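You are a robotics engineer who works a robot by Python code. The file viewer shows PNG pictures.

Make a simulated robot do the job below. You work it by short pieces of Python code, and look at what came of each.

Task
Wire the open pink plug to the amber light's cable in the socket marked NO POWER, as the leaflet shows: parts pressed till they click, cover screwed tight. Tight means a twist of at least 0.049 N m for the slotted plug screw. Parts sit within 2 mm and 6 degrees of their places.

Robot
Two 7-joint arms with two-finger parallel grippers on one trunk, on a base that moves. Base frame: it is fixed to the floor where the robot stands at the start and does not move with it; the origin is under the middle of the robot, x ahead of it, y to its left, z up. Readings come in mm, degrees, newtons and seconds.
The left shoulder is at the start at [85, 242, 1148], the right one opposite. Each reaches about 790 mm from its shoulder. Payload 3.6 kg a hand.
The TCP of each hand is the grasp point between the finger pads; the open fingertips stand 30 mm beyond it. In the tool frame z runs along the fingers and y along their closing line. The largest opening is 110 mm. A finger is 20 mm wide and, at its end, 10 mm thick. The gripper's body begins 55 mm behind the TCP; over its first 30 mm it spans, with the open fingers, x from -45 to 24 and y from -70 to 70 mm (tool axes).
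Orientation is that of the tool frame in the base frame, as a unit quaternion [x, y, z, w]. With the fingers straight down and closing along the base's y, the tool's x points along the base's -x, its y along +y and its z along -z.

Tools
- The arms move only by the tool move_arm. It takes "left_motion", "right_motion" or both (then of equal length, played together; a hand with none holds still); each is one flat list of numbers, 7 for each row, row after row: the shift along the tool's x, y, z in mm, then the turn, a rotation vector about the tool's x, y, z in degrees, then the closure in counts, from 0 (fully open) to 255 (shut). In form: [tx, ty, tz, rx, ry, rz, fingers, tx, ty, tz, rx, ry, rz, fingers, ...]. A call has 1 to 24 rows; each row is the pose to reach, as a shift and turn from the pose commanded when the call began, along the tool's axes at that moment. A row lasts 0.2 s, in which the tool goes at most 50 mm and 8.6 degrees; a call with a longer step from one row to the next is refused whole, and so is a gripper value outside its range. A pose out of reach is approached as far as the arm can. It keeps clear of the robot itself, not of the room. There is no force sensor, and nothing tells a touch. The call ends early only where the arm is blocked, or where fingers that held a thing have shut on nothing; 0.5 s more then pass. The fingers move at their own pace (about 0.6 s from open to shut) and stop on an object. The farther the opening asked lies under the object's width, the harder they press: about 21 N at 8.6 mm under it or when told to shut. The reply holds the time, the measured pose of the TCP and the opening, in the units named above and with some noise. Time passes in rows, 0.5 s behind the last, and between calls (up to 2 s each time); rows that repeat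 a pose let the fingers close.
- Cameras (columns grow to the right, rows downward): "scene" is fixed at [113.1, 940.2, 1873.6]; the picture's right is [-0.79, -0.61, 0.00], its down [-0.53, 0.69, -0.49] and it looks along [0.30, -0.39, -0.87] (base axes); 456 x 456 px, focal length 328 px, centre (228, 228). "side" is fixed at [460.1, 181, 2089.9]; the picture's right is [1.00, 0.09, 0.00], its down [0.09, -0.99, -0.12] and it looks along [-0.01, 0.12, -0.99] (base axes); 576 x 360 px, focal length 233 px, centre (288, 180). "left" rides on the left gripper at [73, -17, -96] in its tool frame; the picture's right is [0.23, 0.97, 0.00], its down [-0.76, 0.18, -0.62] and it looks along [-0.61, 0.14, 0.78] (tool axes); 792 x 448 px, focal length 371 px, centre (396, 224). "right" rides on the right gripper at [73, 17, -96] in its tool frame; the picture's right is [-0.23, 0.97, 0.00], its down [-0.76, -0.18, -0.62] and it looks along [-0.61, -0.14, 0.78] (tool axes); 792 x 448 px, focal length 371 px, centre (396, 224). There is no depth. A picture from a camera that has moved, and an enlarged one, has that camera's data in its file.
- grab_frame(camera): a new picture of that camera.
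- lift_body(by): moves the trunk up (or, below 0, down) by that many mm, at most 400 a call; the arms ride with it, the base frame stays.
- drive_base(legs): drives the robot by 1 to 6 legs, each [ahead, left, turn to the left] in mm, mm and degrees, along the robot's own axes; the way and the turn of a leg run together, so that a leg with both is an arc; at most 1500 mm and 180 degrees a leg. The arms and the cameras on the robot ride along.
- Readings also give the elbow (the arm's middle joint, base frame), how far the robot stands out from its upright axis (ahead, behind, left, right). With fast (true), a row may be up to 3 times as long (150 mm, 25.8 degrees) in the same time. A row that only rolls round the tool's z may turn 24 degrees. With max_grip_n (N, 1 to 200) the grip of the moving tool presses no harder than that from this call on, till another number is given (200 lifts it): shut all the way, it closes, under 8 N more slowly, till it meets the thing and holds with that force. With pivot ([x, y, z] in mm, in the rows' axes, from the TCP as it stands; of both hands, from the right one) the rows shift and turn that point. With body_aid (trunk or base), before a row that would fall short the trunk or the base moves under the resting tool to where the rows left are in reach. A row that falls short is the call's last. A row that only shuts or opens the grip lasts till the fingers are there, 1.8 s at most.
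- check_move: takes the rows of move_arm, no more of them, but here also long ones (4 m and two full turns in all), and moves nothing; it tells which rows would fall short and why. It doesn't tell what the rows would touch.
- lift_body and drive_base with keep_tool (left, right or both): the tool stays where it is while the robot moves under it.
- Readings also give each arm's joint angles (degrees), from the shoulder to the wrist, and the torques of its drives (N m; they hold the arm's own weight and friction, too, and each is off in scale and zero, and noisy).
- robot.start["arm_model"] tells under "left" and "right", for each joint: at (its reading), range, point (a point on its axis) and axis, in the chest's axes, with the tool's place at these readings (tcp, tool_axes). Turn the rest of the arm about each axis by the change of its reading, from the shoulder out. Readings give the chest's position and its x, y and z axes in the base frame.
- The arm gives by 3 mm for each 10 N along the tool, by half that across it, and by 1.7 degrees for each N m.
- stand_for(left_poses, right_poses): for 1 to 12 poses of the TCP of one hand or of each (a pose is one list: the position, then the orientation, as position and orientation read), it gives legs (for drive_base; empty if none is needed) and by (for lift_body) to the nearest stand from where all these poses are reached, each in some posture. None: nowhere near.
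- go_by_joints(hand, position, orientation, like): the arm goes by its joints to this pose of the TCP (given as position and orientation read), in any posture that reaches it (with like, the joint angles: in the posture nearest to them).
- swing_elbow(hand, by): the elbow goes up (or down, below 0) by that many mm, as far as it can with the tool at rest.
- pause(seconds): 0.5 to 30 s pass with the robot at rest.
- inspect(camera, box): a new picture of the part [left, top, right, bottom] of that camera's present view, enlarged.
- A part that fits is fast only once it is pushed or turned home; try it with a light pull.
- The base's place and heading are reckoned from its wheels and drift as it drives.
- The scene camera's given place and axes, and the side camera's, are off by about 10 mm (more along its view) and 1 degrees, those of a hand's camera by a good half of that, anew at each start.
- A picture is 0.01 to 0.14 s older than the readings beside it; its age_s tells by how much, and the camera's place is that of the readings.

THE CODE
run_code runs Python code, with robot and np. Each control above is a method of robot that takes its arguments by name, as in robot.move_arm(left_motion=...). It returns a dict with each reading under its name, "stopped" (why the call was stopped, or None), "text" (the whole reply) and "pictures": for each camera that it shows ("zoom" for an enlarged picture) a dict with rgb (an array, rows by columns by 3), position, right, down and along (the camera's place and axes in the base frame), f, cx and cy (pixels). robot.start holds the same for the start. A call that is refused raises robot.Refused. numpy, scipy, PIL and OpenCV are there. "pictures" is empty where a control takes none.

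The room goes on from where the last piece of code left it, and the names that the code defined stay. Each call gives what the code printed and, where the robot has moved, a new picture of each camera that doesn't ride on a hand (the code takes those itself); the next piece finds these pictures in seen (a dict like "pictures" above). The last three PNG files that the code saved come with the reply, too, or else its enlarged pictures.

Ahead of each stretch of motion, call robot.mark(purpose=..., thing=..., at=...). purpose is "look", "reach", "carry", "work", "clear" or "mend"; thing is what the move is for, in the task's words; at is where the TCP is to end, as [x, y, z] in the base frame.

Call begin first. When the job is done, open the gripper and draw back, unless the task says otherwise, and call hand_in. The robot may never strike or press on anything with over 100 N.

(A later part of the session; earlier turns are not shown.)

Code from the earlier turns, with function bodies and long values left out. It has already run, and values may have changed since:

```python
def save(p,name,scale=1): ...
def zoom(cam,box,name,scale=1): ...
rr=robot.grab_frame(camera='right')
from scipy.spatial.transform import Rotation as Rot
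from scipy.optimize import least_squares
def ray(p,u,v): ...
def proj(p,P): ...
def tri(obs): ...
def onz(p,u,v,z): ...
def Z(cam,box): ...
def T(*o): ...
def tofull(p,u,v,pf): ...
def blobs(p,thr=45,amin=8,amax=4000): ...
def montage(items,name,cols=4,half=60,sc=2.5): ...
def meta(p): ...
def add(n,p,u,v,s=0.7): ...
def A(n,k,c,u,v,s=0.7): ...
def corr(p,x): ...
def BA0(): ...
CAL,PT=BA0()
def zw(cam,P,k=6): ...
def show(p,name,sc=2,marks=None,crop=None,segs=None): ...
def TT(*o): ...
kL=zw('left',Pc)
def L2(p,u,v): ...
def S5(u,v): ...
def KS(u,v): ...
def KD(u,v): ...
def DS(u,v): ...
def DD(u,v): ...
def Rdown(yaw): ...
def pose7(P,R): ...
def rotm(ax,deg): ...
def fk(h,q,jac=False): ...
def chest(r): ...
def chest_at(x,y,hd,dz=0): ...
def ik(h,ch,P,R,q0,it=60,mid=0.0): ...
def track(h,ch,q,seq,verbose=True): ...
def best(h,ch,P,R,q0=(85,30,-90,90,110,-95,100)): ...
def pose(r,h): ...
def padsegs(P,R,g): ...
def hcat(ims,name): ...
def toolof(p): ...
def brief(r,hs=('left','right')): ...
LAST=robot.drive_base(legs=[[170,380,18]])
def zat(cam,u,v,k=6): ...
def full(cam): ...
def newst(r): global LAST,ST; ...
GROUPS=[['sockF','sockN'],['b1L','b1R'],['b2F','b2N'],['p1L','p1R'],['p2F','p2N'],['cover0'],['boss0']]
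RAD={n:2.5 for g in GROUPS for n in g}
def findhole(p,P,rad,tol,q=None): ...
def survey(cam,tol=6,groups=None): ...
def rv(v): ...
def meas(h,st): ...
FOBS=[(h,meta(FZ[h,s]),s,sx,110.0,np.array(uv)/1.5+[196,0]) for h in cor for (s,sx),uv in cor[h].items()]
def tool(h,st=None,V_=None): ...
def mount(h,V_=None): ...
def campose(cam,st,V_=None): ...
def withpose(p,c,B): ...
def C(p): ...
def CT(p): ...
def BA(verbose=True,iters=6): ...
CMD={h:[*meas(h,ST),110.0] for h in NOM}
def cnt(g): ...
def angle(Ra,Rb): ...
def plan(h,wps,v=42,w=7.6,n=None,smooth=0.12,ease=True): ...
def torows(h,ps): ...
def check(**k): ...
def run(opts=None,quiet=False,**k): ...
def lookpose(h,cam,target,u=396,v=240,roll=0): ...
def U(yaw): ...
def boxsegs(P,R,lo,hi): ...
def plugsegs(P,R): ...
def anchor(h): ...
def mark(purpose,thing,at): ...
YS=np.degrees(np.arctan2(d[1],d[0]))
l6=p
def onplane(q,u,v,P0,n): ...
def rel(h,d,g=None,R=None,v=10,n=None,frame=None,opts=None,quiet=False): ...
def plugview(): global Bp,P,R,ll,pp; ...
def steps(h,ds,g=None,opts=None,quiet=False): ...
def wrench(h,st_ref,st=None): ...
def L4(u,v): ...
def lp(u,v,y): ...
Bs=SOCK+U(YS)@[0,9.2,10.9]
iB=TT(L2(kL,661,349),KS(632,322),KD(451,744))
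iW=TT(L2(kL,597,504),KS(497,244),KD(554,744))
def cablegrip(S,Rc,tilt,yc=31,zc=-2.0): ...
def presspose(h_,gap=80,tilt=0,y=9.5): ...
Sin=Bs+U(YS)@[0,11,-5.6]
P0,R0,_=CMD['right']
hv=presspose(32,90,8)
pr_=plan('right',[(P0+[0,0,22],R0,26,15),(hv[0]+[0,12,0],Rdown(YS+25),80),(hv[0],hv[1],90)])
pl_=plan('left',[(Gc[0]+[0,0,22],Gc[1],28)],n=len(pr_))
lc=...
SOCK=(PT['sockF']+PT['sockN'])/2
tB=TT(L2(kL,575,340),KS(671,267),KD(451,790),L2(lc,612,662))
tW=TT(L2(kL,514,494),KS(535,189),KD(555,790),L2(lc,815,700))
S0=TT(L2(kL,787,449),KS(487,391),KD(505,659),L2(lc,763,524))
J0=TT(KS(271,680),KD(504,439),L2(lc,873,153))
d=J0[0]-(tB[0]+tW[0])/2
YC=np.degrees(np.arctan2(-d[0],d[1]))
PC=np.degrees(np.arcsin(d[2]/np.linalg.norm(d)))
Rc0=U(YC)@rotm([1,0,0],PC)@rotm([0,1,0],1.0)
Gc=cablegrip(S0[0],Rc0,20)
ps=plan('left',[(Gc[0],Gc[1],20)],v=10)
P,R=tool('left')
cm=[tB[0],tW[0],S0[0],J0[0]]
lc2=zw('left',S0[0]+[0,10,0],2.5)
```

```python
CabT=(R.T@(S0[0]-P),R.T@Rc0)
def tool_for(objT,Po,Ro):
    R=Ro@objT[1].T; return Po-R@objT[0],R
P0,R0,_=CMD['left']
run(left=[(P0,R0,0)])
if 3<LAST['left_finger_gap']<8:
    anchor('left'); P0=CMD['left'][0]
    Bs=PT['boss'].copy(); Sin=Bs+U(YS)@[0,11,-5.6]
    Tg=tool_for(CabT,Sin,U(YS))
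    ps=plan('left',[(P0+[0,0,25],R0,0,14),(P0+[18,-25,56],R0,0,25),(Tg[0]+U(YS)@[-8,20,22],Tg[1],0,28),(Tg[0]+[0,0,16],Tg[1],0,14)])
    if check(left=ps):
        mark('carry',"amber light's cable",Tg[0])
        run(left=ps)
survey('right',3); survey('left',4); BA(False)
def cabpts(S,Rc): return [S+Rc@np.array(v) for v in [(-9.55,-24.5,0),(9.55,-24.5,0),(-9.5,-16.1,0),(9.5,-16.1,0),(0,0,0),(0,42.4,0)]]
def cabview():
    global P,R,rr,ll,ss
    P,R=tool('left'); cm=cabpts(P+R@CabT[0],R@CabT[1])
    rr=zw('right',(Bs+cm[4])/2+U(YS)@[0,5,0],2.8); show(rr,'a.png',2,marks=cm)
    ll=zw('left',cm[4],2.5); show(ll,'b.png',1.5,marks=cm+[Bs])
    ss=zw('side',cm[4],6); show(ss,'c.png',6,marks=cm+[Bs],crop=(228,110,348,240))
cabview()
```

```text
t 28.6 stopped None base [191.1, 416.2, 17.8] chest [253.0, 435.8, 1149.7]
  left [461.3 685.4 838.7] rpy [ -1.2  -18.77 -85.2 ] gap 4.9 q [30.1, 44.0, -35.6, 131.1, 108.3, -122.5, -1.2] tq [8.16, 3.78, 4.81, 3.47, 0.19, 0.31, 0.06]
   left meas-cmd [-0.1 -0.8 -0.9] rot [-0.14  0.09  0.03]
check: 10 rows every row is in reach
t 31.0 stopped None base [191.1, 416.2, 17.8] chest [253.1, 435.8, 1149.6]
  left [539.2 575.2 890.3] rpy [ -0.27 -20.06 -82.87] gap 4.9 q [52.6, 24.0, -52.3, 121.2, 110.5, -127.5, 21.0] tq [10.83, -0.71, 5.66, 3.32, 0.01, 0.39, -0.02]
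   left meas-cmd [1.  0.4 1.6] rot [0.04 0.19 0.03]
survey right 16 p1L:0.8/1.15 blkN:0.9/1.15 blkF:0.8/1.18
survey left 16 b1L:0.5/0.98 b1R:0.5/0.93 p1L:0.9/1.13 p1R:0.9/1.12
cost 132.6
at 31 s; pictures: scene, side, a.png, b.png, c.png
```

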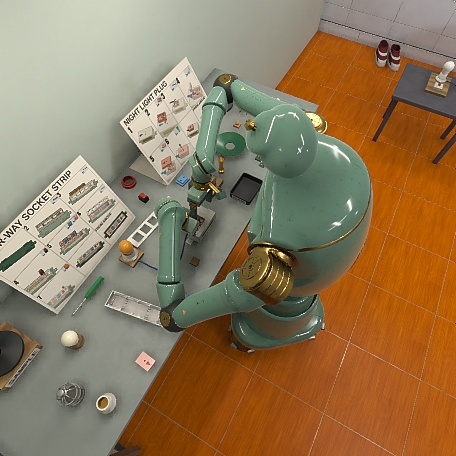

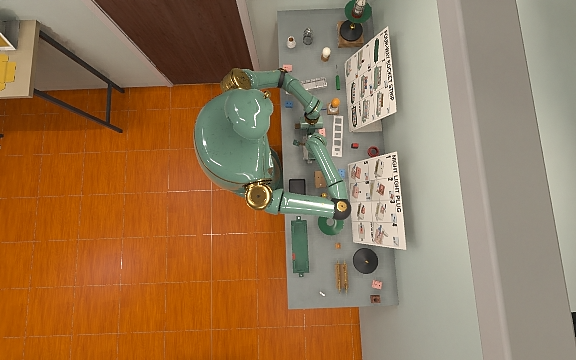

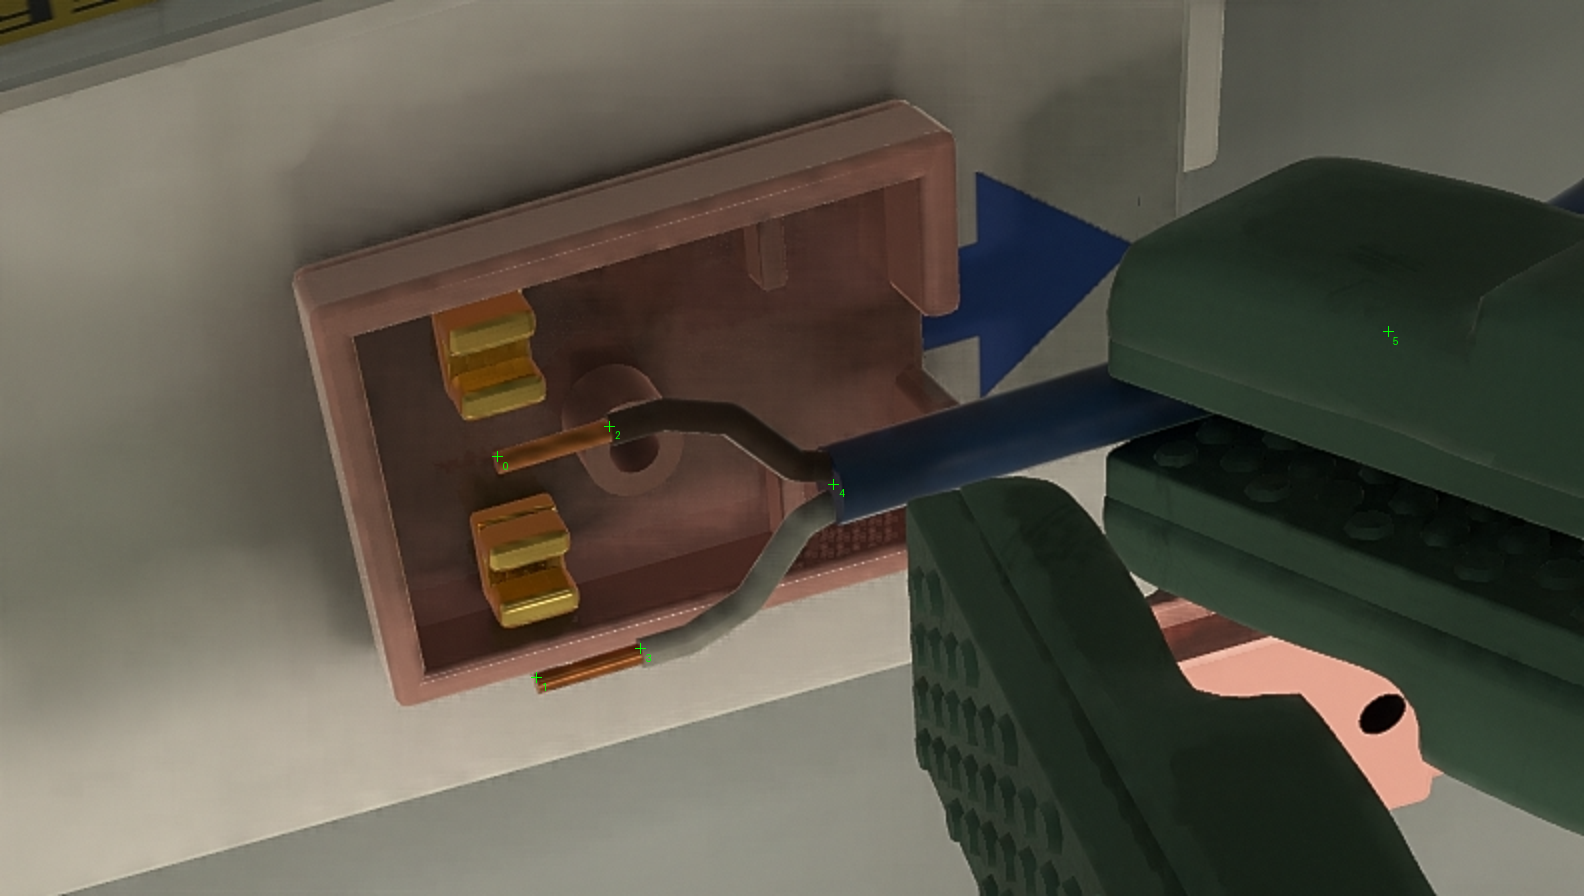

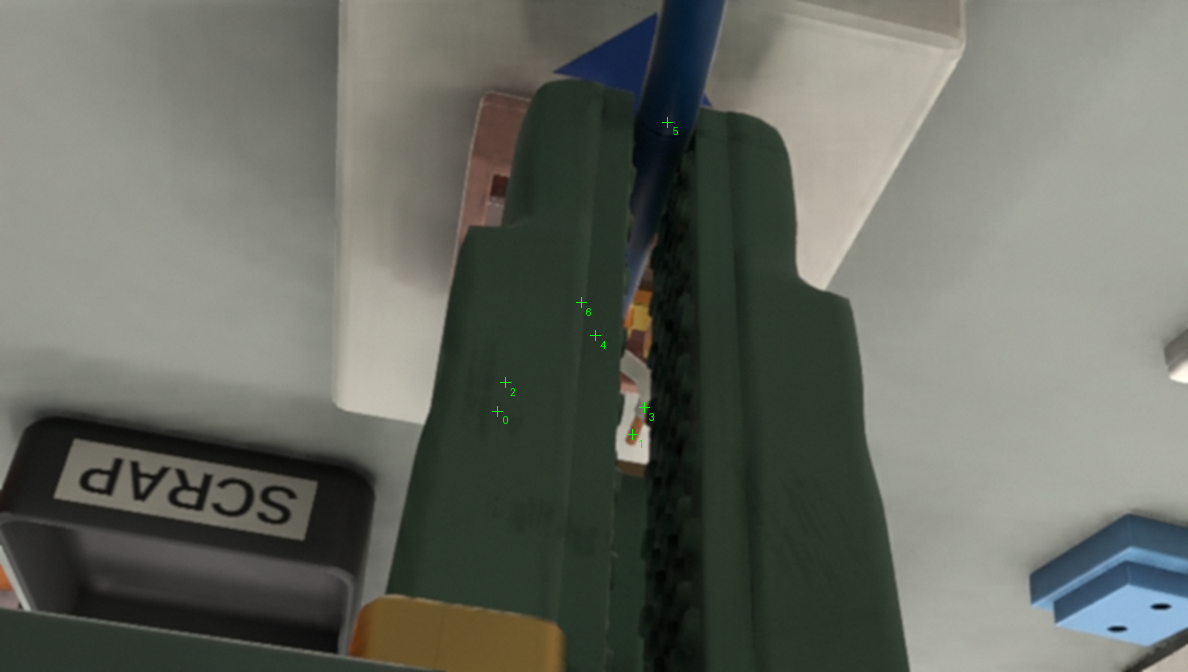

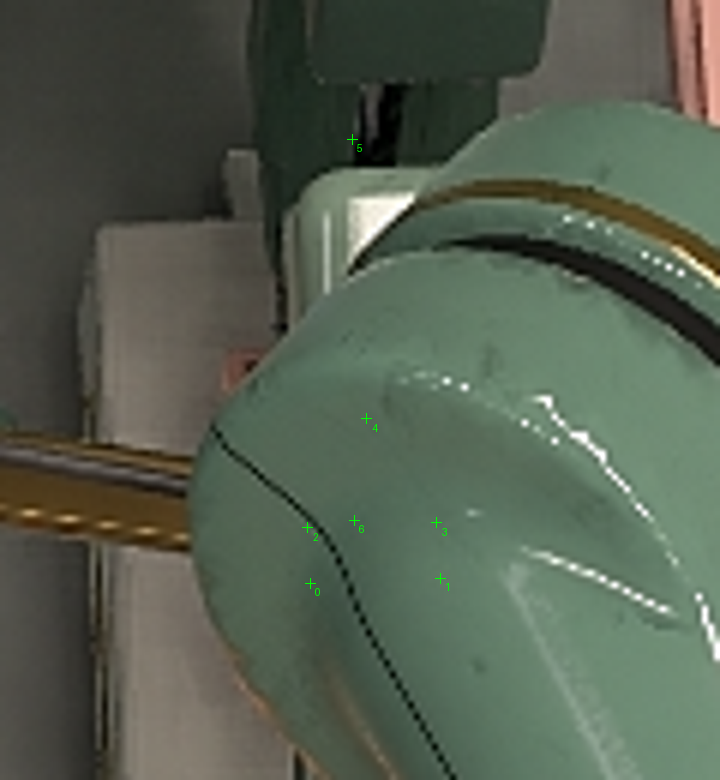

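```python
CP=np.array([(-9.55,-24.5,0),(9.55,-24.5,0),(-9.5,-16.1,0),(9.5,-16.1,0),(0,0,0),(0,42.4,0)])
def fitpose(model,obs,P0,R0,sp=2.0,sr=3.0,sig=1.0):
    def f(x):
        Rr=R0@rv(x[3:]); r=[]
        for i,p,u,v in obs: r+=list((proj(C(p),P0+x[:3]+Rr@model[i])-[u,v])/sig)
        return np.r_[r,x[:3]/sp,x[3:]/sr]
    s=least_squares(f,np.zeros(6)); Pn,Rn=P0+s.x[:3],R0@rv(s.x[3:])
    print('fit res',s.fun[:-6].round(1),'sd',np.sqrt(np.diag(np.linalg.inv(s.jac.T@s.jac))).round(2))
    print(' rel boss',(U(-YS)@(Pn-Bs)).round(2),'rot',Rot.from_matrix(U(-YS)@Rn).as_rotvec(degrees=True).round(2))
    return Pn,Rn
def relb(X): return (U(-YS)@(np.array(X)-Bs)).round(2)
add('boss',rr,634/2,449/2,1.0); BA(False); P,R=tool('left')
Sn,Rn=fitpose(CP,[(0,*L2(rr,496,466)),(1,*L2(rr,537,684)),(2,*L2(rr,610,430)),(3,*L2(rr,642,655)),(4,*L2(rr,834,486)),(1,ll,630/1.5,442/1.5),(5,ll,666/1.5,122/1.5)],P+R@CabT[0],R@CabT[1])
print([relb(x) for x in cabpts(Sn,Rn)])
for uv in [(492,334),(503,397),(529,551),(538,610)]: print('clip jaw',relb(onz(C(rr),uv[0]/2,uv[1]/2,Bs[2]-0.6)))
```

```text
cost 133.0
fit res [ 0.9 -1.4 -0.   0.3 -0.   0.7 -0.6 -0.4 -0.3  0.8  0.7  0.3 -0.5 -0.1] sd [0.09 0.08 0.14 0.27 0.84 0.16]
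 rel boss [ 1.22 11.66 12.67] rot [-1.03  0.26  0.1 ]
[array([ -8.29, -12.85,  13.16]), array([ 10.81, -12.82,  13.07]), array([-8.26, -4.45, 13.01]), array([10.74, -4.42, 12.92]), array([ 1.22, 11.66, 12.67]), array([ 1.15, 54.06, 11.91])]
clip jaw [-12.02  -9.55  -0.6 ]
clip jaw [-6.81 -9.53 -0.6 ]
clip jaw [ 6.82 -9.55 -0.6 ]
clip jaw [12.4  -9.64 -0.6 ]
at 31 s; pictures: none, as the robot has not moved
```

```python
def moveobj(h,Pn,Rn,Pt,Rt,v=6,g=None,n=None,extra=None):
    dR=Rt@Rn.T; Pa,Ra=tool(h); Pnew=Pt+dR@(Pa-Pn)
    return plan(h,[(CMD[h][0]+Pnew-Pa,dR@CMD[h][1],g)],v=v,n=n)
CabT=(R.T@(Sn-P),R.T@Rn)
anchor('left')
run(left=moveobj('left',Sn,Rn,Bs+U(YS)@[0.05,11.0,3.3],U(YS)@rotm([1,0,0],0.6),v=5))
survey('right',3); survey('left',4); BA(False)
def cabview(k=2.8):
    global P,R,rr,ll
    P,R=tool('left'); cm=cabpts(P+R@CabT[0],R@CabT[1]); print('predicted',[relb(x) for x in cm])
    rr=zw('right',(Bs+cm[4])/2+U(YS)@[0,5,0],k); show(rr,'a.png',2,marks=cm)
    ll=zw('left',cm[4],2.5); show(ll,'b.png',1.5,marks=cm+[Bs])
cabview()
```

```text
t 31.9 stopped None base [191.1, 416.2, 17.8] chest [253.1, 435.8, 1149.6]
  left [539.4 573.5 880.7] rpy [  0.2  -18.68 -82.72] gap 4.9 q [52.0, 23.6, -53.7, 121.1, 108.4, -127.8, 21.3] tq [10.68, -1.73, 5.36, 3.44, 0.02, 0.37, 0.0]
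   left meas-cmd [ 0.1 -0.4 -1.5] rot [-0.19  0.09  0.3 ]
survey right 17 blkN:0.6/1.15 blkF:0.5/1.18 boss:0.6/1.06
survey left 17 b1L:0.7/0.95 b1R:0.7/0.94 p1L:0.2/1.14 p1R:0.2/1.12
cost 137.9
predicted [array([ -9.38, -13.89,   2.31]), array([  9.72, -13.82,   2.34]), array([-9.36, -5.49,  2.36]), array([ 9.64, -5.42,  2.39]), array([ 0.08, 10.65,  2.47]), array([-0.08, 53.05,  2.73])]
at 32 s; pictures: scene, side, a.png, b.png
```

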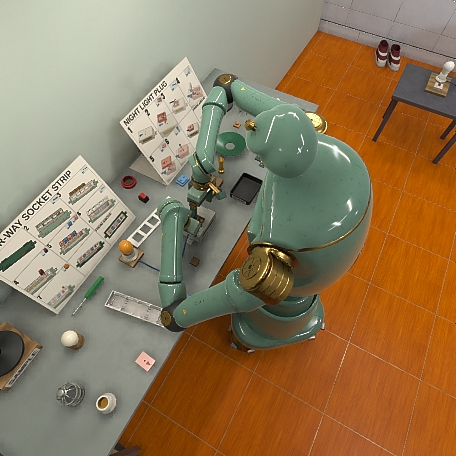

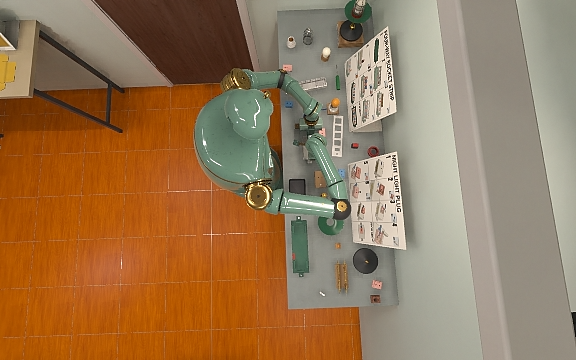

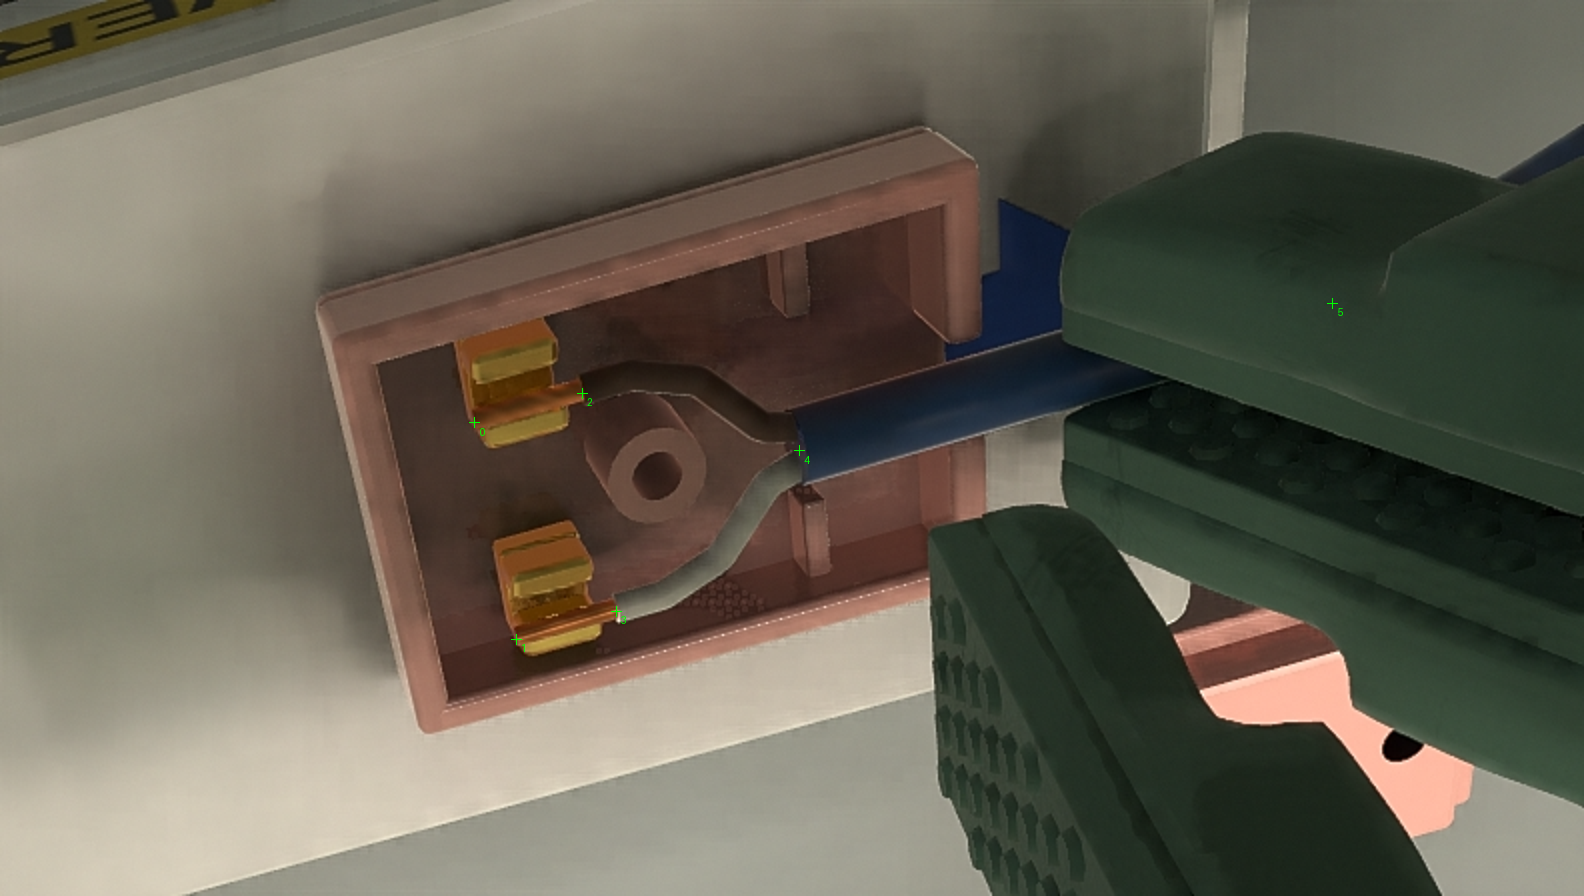

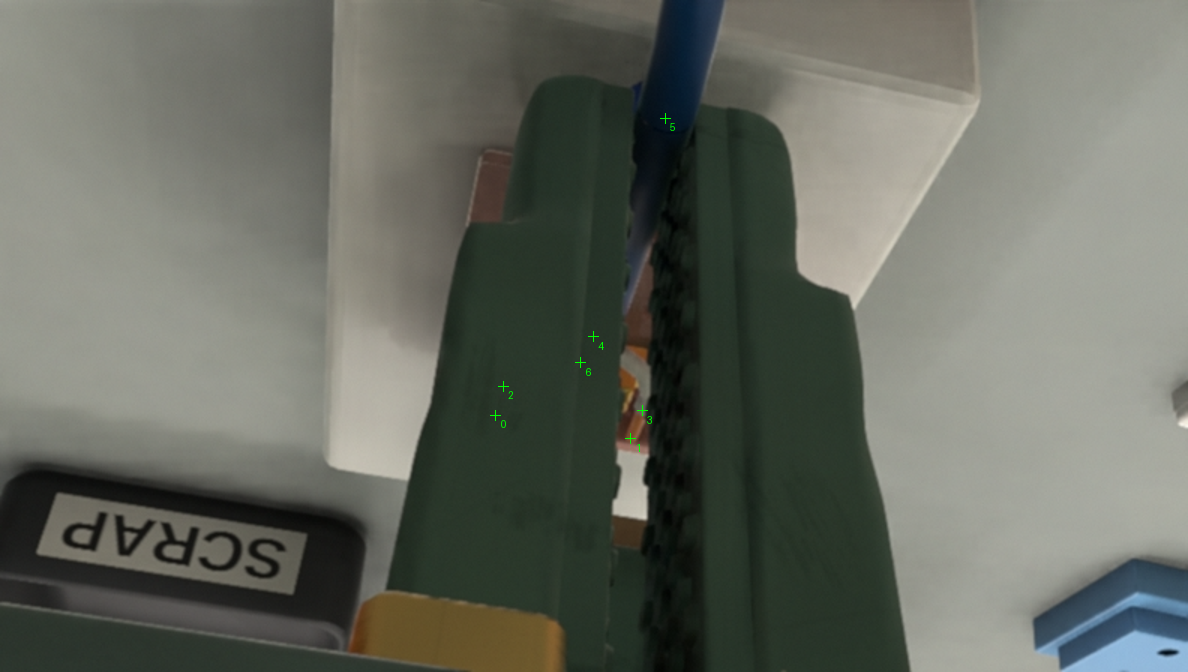

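```python
mark('work',"amber light's cable",CMD['left'][0]+[0,0,-8])
steps('left',[(0,0.4,-2),(0,0.4,-4),(0,0.4,-6),(0,0.4,-7.8)])
print('force',wrench('left',[16,17]))
survey('right',3); survey('left',4); BA(False); cabview()
```

```text
t 33.1 stopped None base [191.2, 416.1, 17.8] chest [253.0, 435.4, 1149.9]
  left [538.  574.1 874.7] rpy [  0.38 -18.71 -82.83] gap 4.9 q [50.0, 23.3, -52.6, 121.0, 107.0, -128.2, 20.2] tq [8.12, -0.17, 2.76, 2.37, 0.49, 0.03, 0.04]
   left meas-cmd [-0.7 -1.   1.2] rot [-0.24 -0.21  0.38]
force [-4.3  0.7 -7.1]
survey right 18 p1L:0.5/1.15 blkN:0.5/1.15 blkF:0.4/1.18 boss:0.4/1.05
survey left 18 b1L:0.4/0.95 b1R:0.4/0.91 p1L:0.9/1.14 p1R:0.8/1.12
cost 142.8
predicted [array([ -9.58, -13.51,  -3.24]), array([  9.52, -13.4 ,  -3.12]), array([-9.58, -5.11, -3.21]), array([ 9.42, -5.  , -3.08]), array([-0.18, 11.04, -3.08]), array([-0.45, 53.44, -2.91])]
at 33 s; pictures: scene, side, a.png, b.png
```

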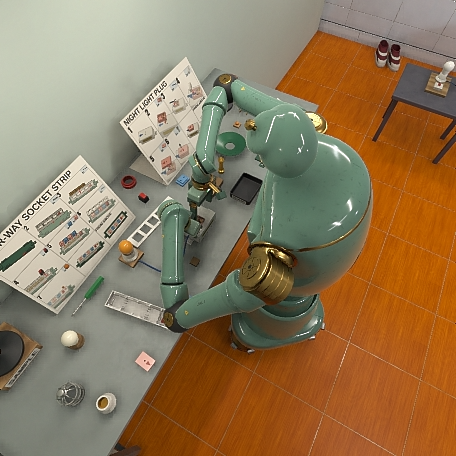

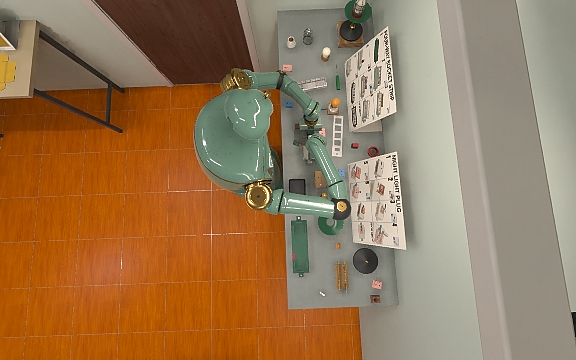

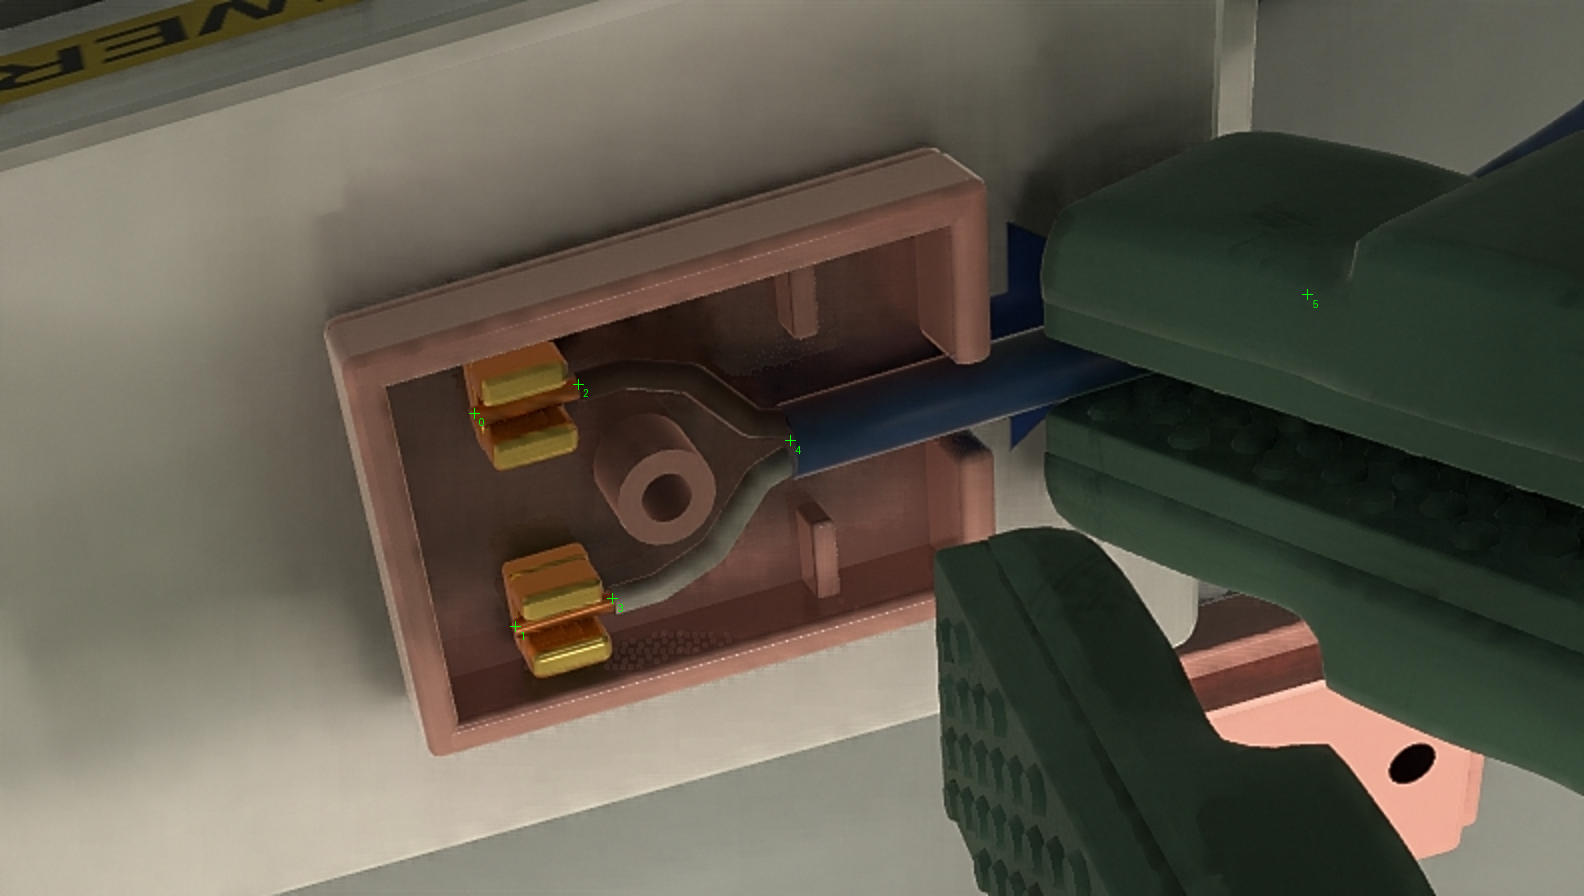

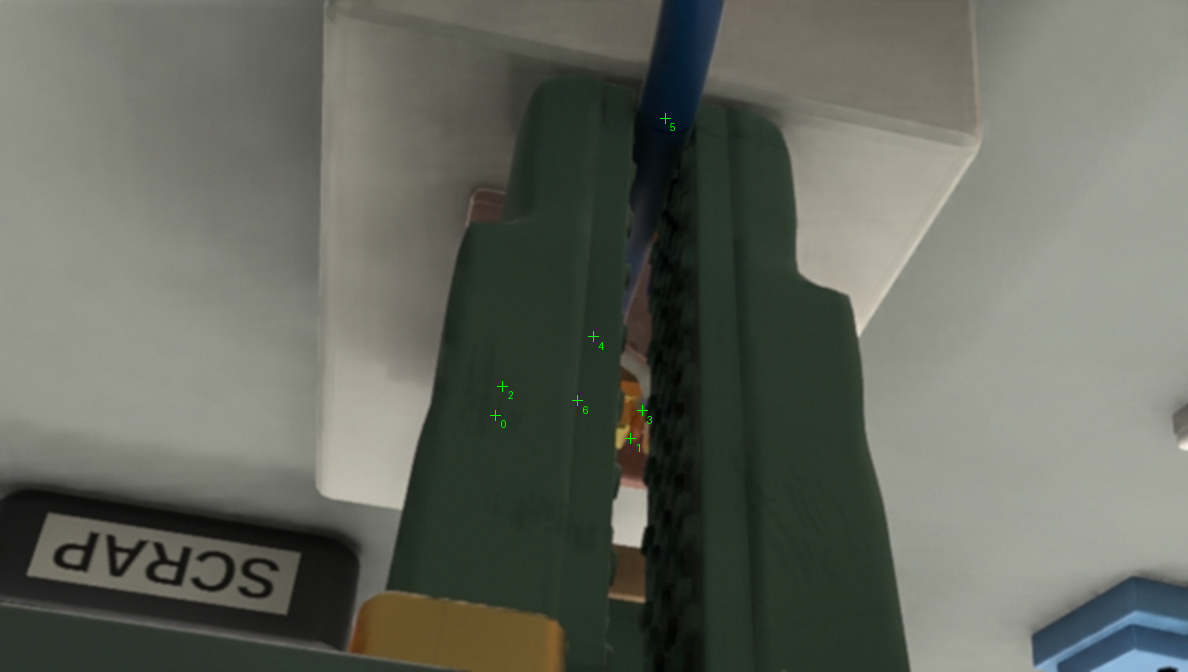

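```python
anchor('right')
pp0=presspose(2,89,8,12); pp1=presspose(-7.5,89,8,12)
ps=plan('right',[(pp0[0],pp0[1],90,12)])+[(pp0[0]+(pp1[0]-pp0[0])*s,pp0[1],90) for s in (0.3,0.55,0.8,1)]
if check(right=ps):
    mark('work',"amber light's cable",presspose(-2.2,89,8,12)[0])
    run(right=ps); brief(LAST,['left'])
    print('force right',wrench('right',[13,14,15,16,17,18]),'left',wrench('left',[16,17]))
    survey('right',3); survey('left',4); BA(False); cabview(2.2)
    Pr,Rr=tool('right'); print('finger edge',relb(Pr+Rr@[0,44.5,30]))
```

```text
check: 8 rows every row is in reach
t 34.8 stopped None base [191.1, 416.1, 17.8] chest [250.7, 434.0, 1150.8]
  right [548.5 487.  873.7] rpy [ 8.84 -0.2   7.  ] gap 89.5 q [96.7, 26.2, -103.7, 124.0, 99.4, -84.2, 135.4] tq [5.33, -1.7, 1.38, -0.64, -0.05, 0.24, 0.34]
   right meas-cmd [-0.3  0.1  6.7] rot [ 0.99 -0.02 -0.05]
t 34.8 stopped None base [191.1, 416.1, 17.8] chest [250.7, 434.0, 1150.8]
  left [538.  574.1 874.8] rpy [  0.52 -18.46 -83.1 ] gap 4.9 q [50.1, 23.3, -52.7, 120.8, 107.1, -128.4, 20.1] tq [7.74, -0.84, 2.81, 2.99, 0.76, 0.4, -0.1]
force right [ -1.2   4.2 -18.7] left [-5.  -1.  -6.1]
survey right 19 blkN:0.5/1.16 blkF:0.6/1.08 boss:0.9/1.08
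survey left 19 b1L:1.3/0.96 b1R:1.3/0.91 p1L:0.7/1.13 p1R:0.7/1.12
cost 150.9
predicted [array([ -9.69, -13.51,  -3.79]), array([  9.41, -13.47,  -3.65]), array([-9.66, -5.11, -3.72]), array([ 9.34, -5.07, -3.58]), array([-0.2 , 11.01, -3.53]), array([-0.3 , 53.41, -3.19])]
finger edge [ 0.08 11.83 -0.26]
at 35 s; pictures: scene, side, a.png, b.png
```

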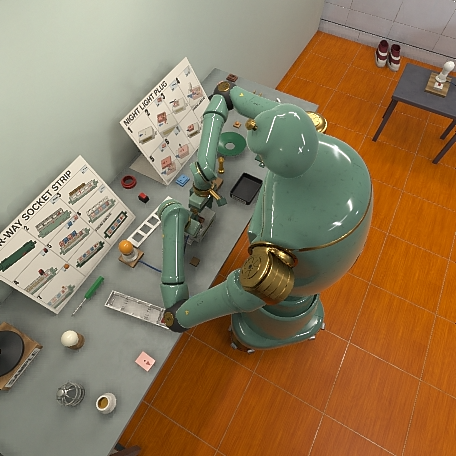

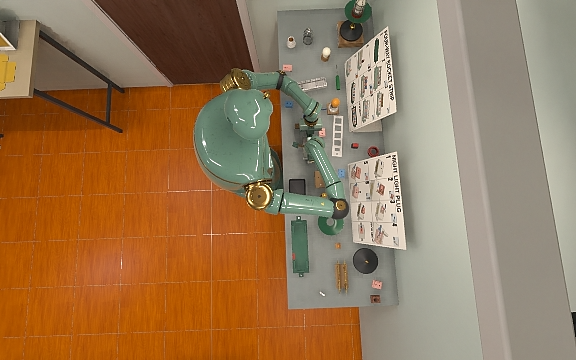

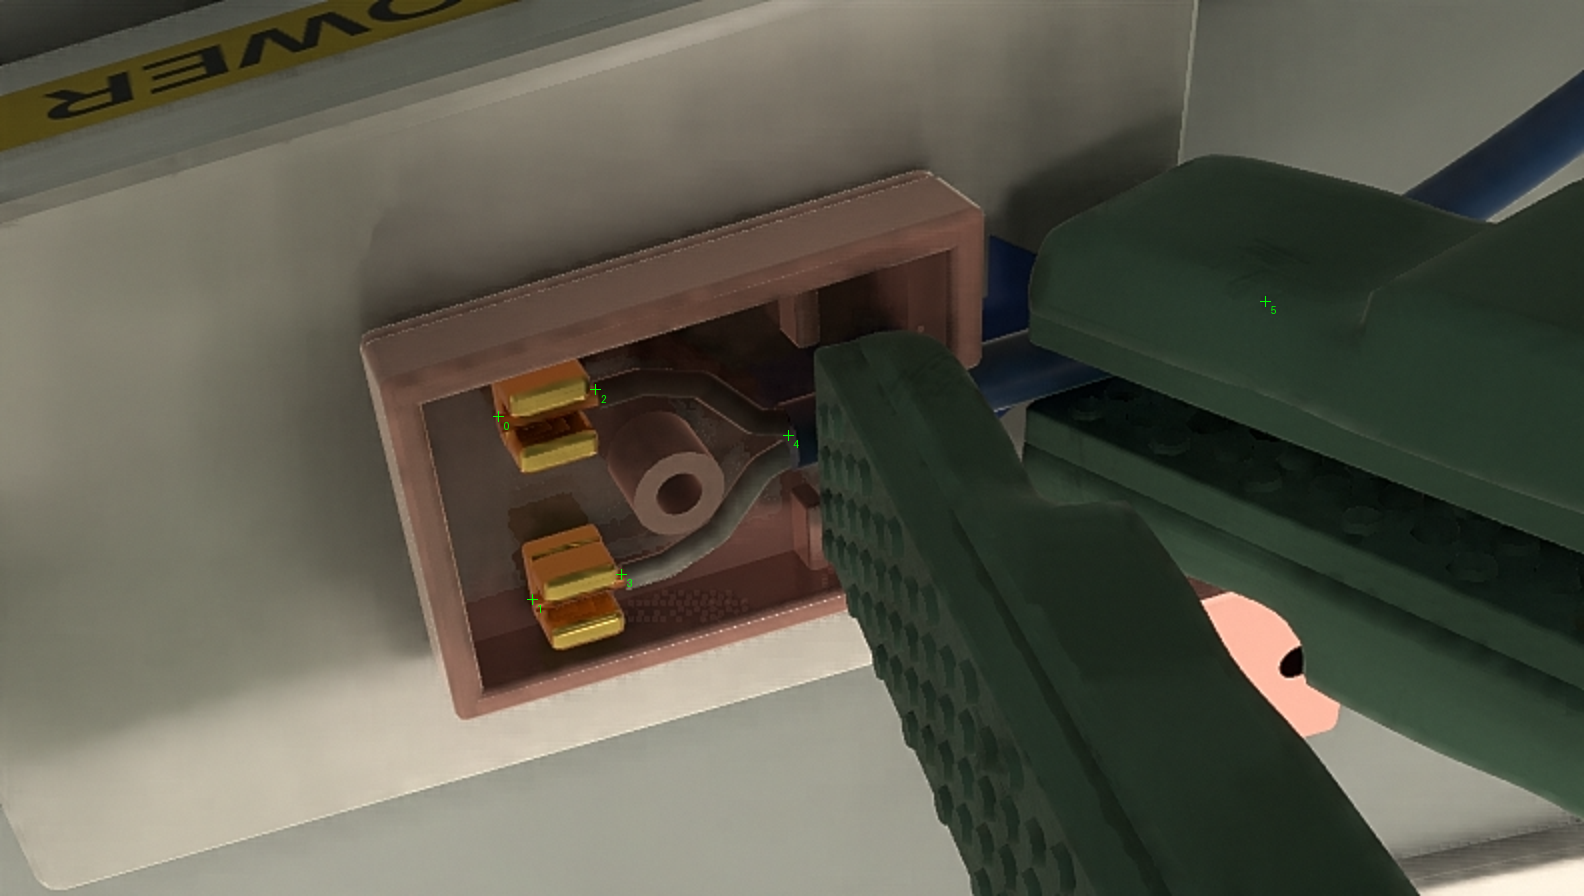

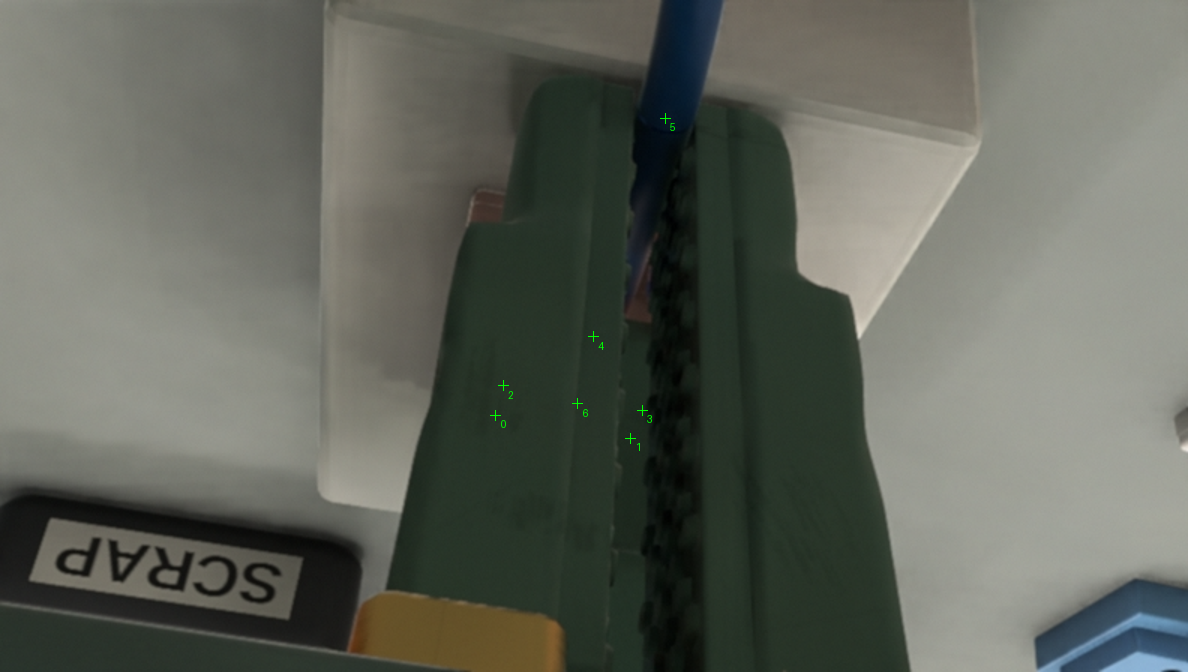

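```python
LP3=np.array([(17.85,-22.5,0),(-17.85,-22.5,0),(17.85,-22.5,-10.9),(-17.85,-22.5,-10.9),(-17.85,26.9,-10.9),(-17.85,26.9,0),(0,0,0),(15.4,-20.1,0),(-15.4,-20.1,0),(-3.9,26.9,0),(3.9,26.9,0),(-15.4,24.5,0)])
LP2=np.array([(80,153),(485,143),(191,94),(568,93),(745,526),(668,581),(400,370),(135,184),(467,174),(542,603),(473,616),(636,561)],float)
Am=[]
for X,(u,v) in zip(LP3,LP2):
    Xh=np.r_[X,1]; Am+=[np.r_[Xh,np.zeros(4),-u*Xh[:3]],np.r_[np.zeros(4),Xh,-v*Xh[:3]]]
Pm=np.r_[np.linalg.lstsq(np.array(Am),LP2.ravel(),rcond=None)[0],1].reshape(3,4)
def lproj(X): w=Pm@np.r_[X,1]; return w[:2]/w[2]
print(np.array([lproj(X)-uv for X,uv in zip(LP3,LP2)]).round(1).T)
def lback(uv,ax,val):
    fr=[i for i in range(3) if i!=ax]
    def mk(x): X=np.zeros(3); X[ax]=val; X[fr]=x; return X
    return mk(least_squares(lambda x:lproj(mk(x))-uv,[0,0]).x).round(2)
print('sheath front',lback((478,457),0,0),'sheath mid',lback((546.5,596),0,0),'rear',lback((633.5,795),0,0))
print('tip F',lback((273,232),0,9.5),'tip N',lback((472,220),0,-9.5))
print('floor corner',lback((232,181),0,15.4),'clip base',lback((351,209),0,5.7),lback((383,278),0,5.7),'clip top',lback((262,250),0,7.6),lback((293,318),0,7.6))
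print('grip top',lback((567,512),0,-14.2),lback((594,578),0,-14.2),'arch',lback((431,512),1,16))
print('cover',lback((222,297),0,-17.85),lback((146,345),0,-17.85),lback((380,801),0,-17.85),lback((450,752),0,-17.85),lback((46,598),0,0))
```

```text
[[ 5.7 -2.3 -0.9  1.8 -1.  -1.8 -1.1 -5.6  1.6  3.  -0.9  1.4]
 [ 2.6  3.5  0.4 -0.1 -0.2 -1.8  0.5 -3.3 -3.9 -0.6  0.3  2.6]]
sheath front [ 0.   11.63 -3.74] sheath mid [ 0.   28.   -4.28] rear [ 0.   52.55 -3.98]
tip F [  9.5 -12.8  -4. ] tip N [ -9.5  -13.02  -3.97]
floor corner [ 15.4  -15.62  -8.48] clip base [  5.7  -12.72  -8.04] [ 5.7  -5.71 -8.09] clip top [  7.6  -12.85  -0.39] [ 7.6  -6.09 -0.26]
grip top [-14.2   15.72   3.81] [-14.2   23.55   4.02] arch [ 5.3  16.   -2.14]
cover [-17.85 -23.28  30.8 ] [-17.85 -23.18  39.58] [-17.85  29.3   39.51] [-17.85  29.22  30.34] [ 0.    0.23 40.7 ]
at 35 s; pictures: none, as the robot has not moved
```

```python
P0,R0,_=CMD['right']; Pl,Rl,_=CMD['left']
pr_=[(P0+[0,0,z],R0,90) for z in (6,16,28,38)]
pl_=[(Pl+[0,0,z],Rl,0) for z in (0.8,1.8,2.8,3.7)]
mark('work',"amber light's cable",Pl+[0,0,3.7])
run(left=pl_,right=pr_)
print('force left',wrench('left',[16,17]))
survey('right',3); survey('left',4); BA(False); cabview(2.8)
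```

```text
t 36.1 stopped None base [191.1, 416.2, 17.8] chest [252.6, 437.0, 1149.7]
  left [538.5 573.4 875.7] rpy [  0.21 -18.12 -83.05] gap 4.9 q [50.9, 23.1, -53.4, 120.8, 107.6, -128.6, 20.9] tq [11.19, -2.0, 4.89, 3.88, 0.57, 0.71, -0.01]
  right [547.9 489.3 906. ] rpy [7.93 0.09 7.02] gap 91.0 q [102.0, 25.3, -102.2, 125.1, 106.6, -86.1, 136.7] tq [11.07, 0.84, 6.63, -0.5, 0.13, 0.01, 0.32]
   left meas-cmd [-0.1 -1.7 -2.4] rot [0.28 0.09 0.  ]
   right meas-cmd [-1.2  1.9  0.6] rot [-0.22  0.05 -0.04]
force left [-2.2 -1.2  1.4]
survey right 20 blkN:0.7/1.16 blkF:0.7/1.19 boss:0.8/1.07
survey left 20 b1L:0.7/0.96 b1R:0.6/0.92 p1L:1.1/1.12 p1R:1.0/1.11
cost 156.9
predicted [array([ -9.64, -13.71,  -3.52]), array([  9.46, -13.71,  -3.47]), array([-9.59, -5.31, -3.4 ]), array([ 9.41, -5.31, -3.35]), array([-0.09, 10.79, -3.15]), array([-0.08, 53.18, -2.57])]
at 36 s; pictures: scene, side, a.png, b.png
```

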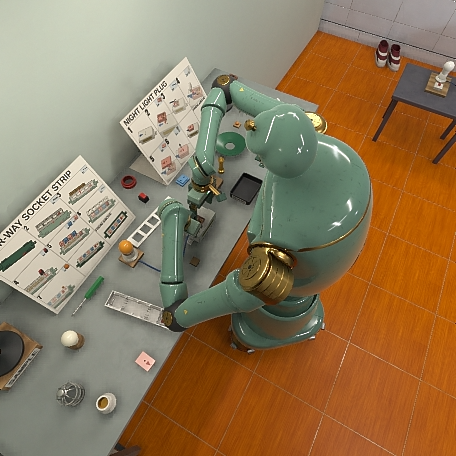

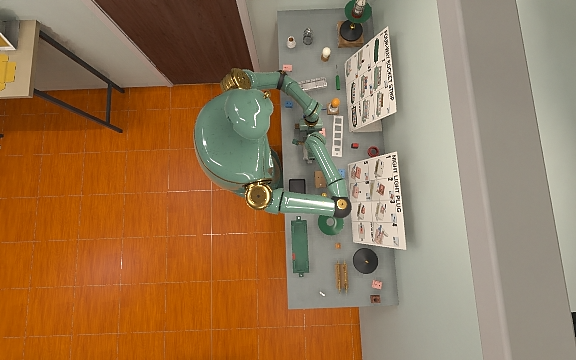

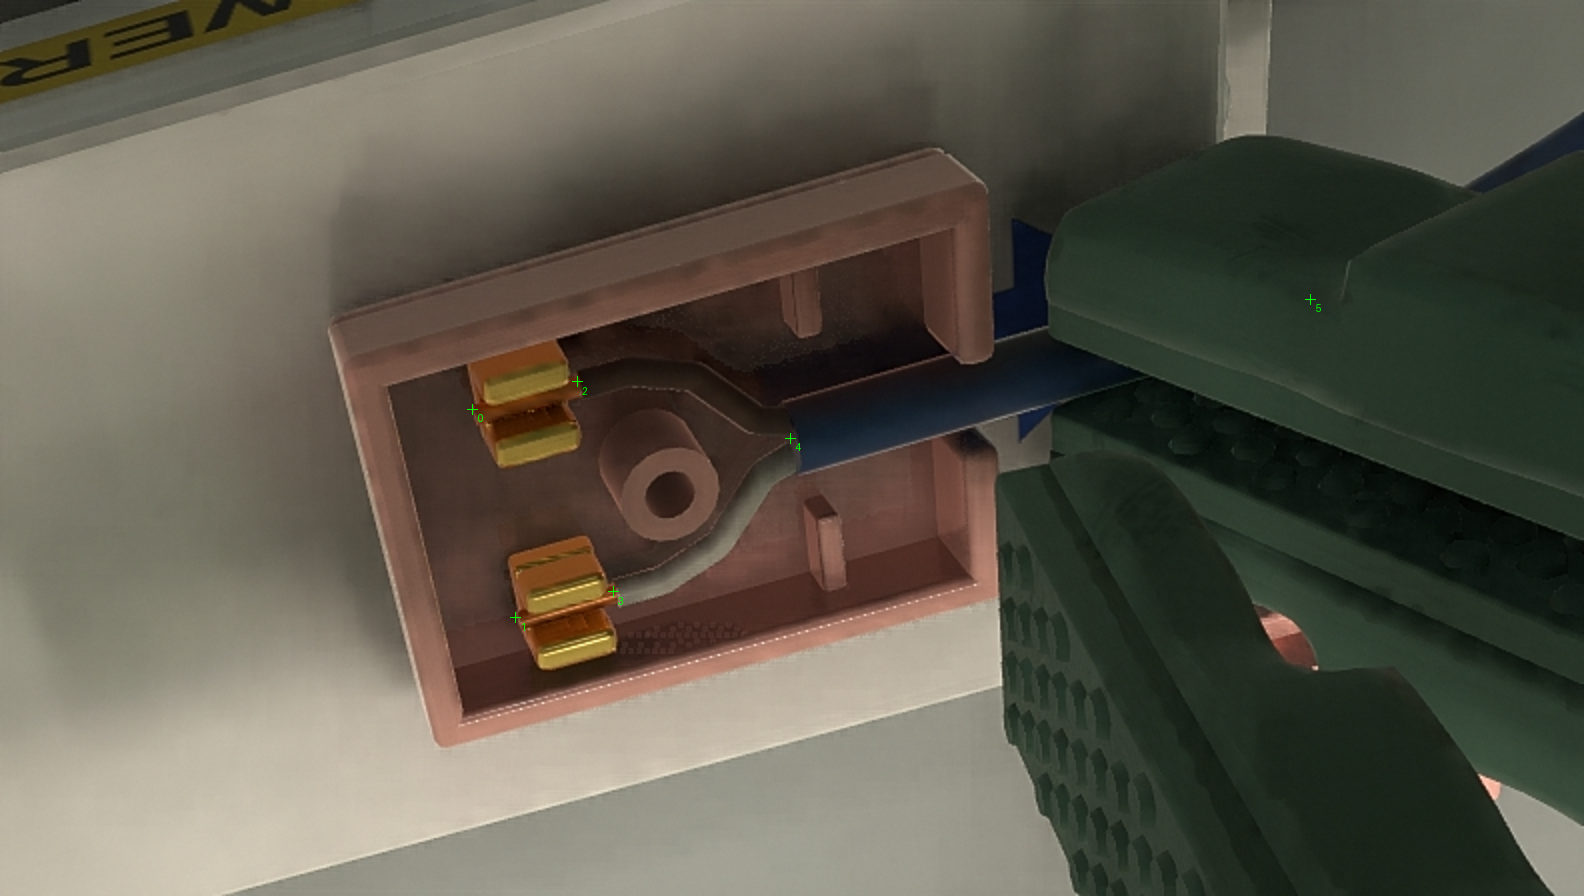

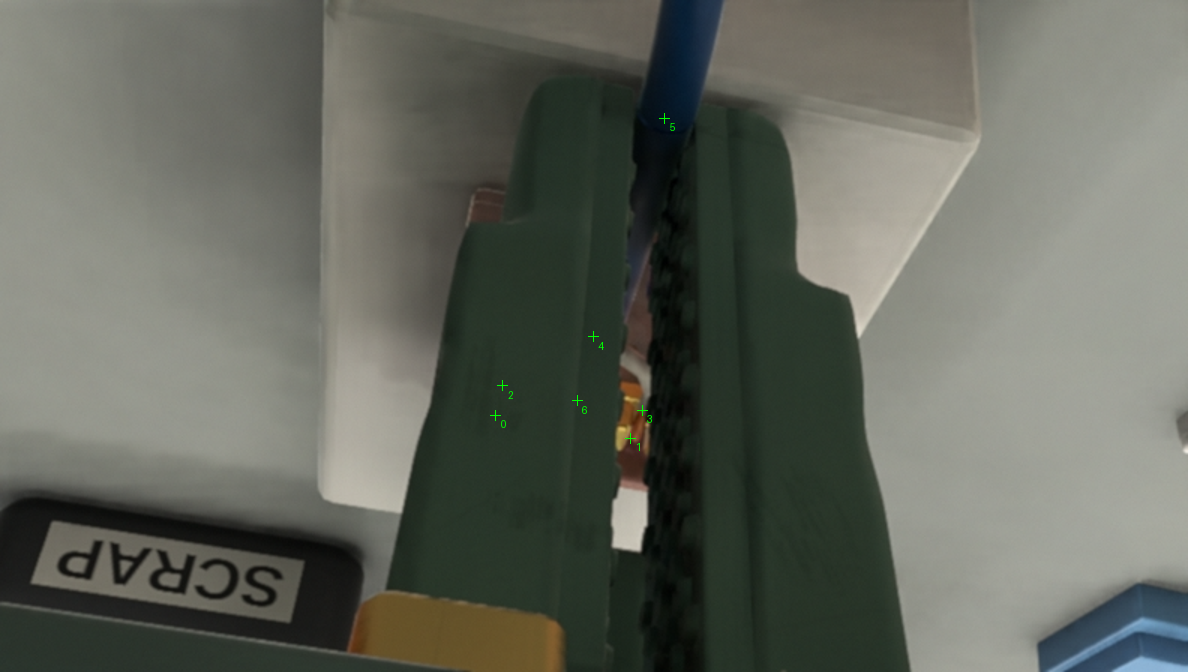

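```python
steps('left',[(0,0,1.6)])
print('force left',wrench('left',[16,17]))
survey('right',3); survey('left',4); BA(False); cabview(2.8)
```

```text
t 36.5 stopped None base [191.1, 416.2, 17.8] chest [252.9, 437.0, 1149.7]
  left [538.4 573.1 876.1] rpy [  0.22 -17.94 -83.06] gap 4.9 q [51.2, 23.1, -53.6, 120.9, 107.7, -128.7, 21.3] tq [11.26, -2.33, 5.03, 4.64, 0.92, 0.92, -0.03]
   left meas-cmd [-0.1 -1.5 -3.6] rot [0.52 0.09 0.03]
force left [-4.2 -1.3  3.7]
survey right 21 blkN:0.5/1.14 blkF:0.4/1.19 boss:0.3/1.08
survey left 21 b1L:0.6/0.96 b1R:0.7/0.93 p1L:0.5/1.13 p1R:0.4/1.12
cost 160.5
predicted [array([ -9.69, -13.9 ,  -3.39]), array([  9.41, -13.87,  -3.33]), array([-9.65, -5.5 , -3.24]), array([ 9.35, -5.47, -3.18]), array([-0.18, 10.61, -2.93]), array([-0.24, 53.01, -2.2 ])]
at 36 s; pictures: scene, side, a.png, b.png
```

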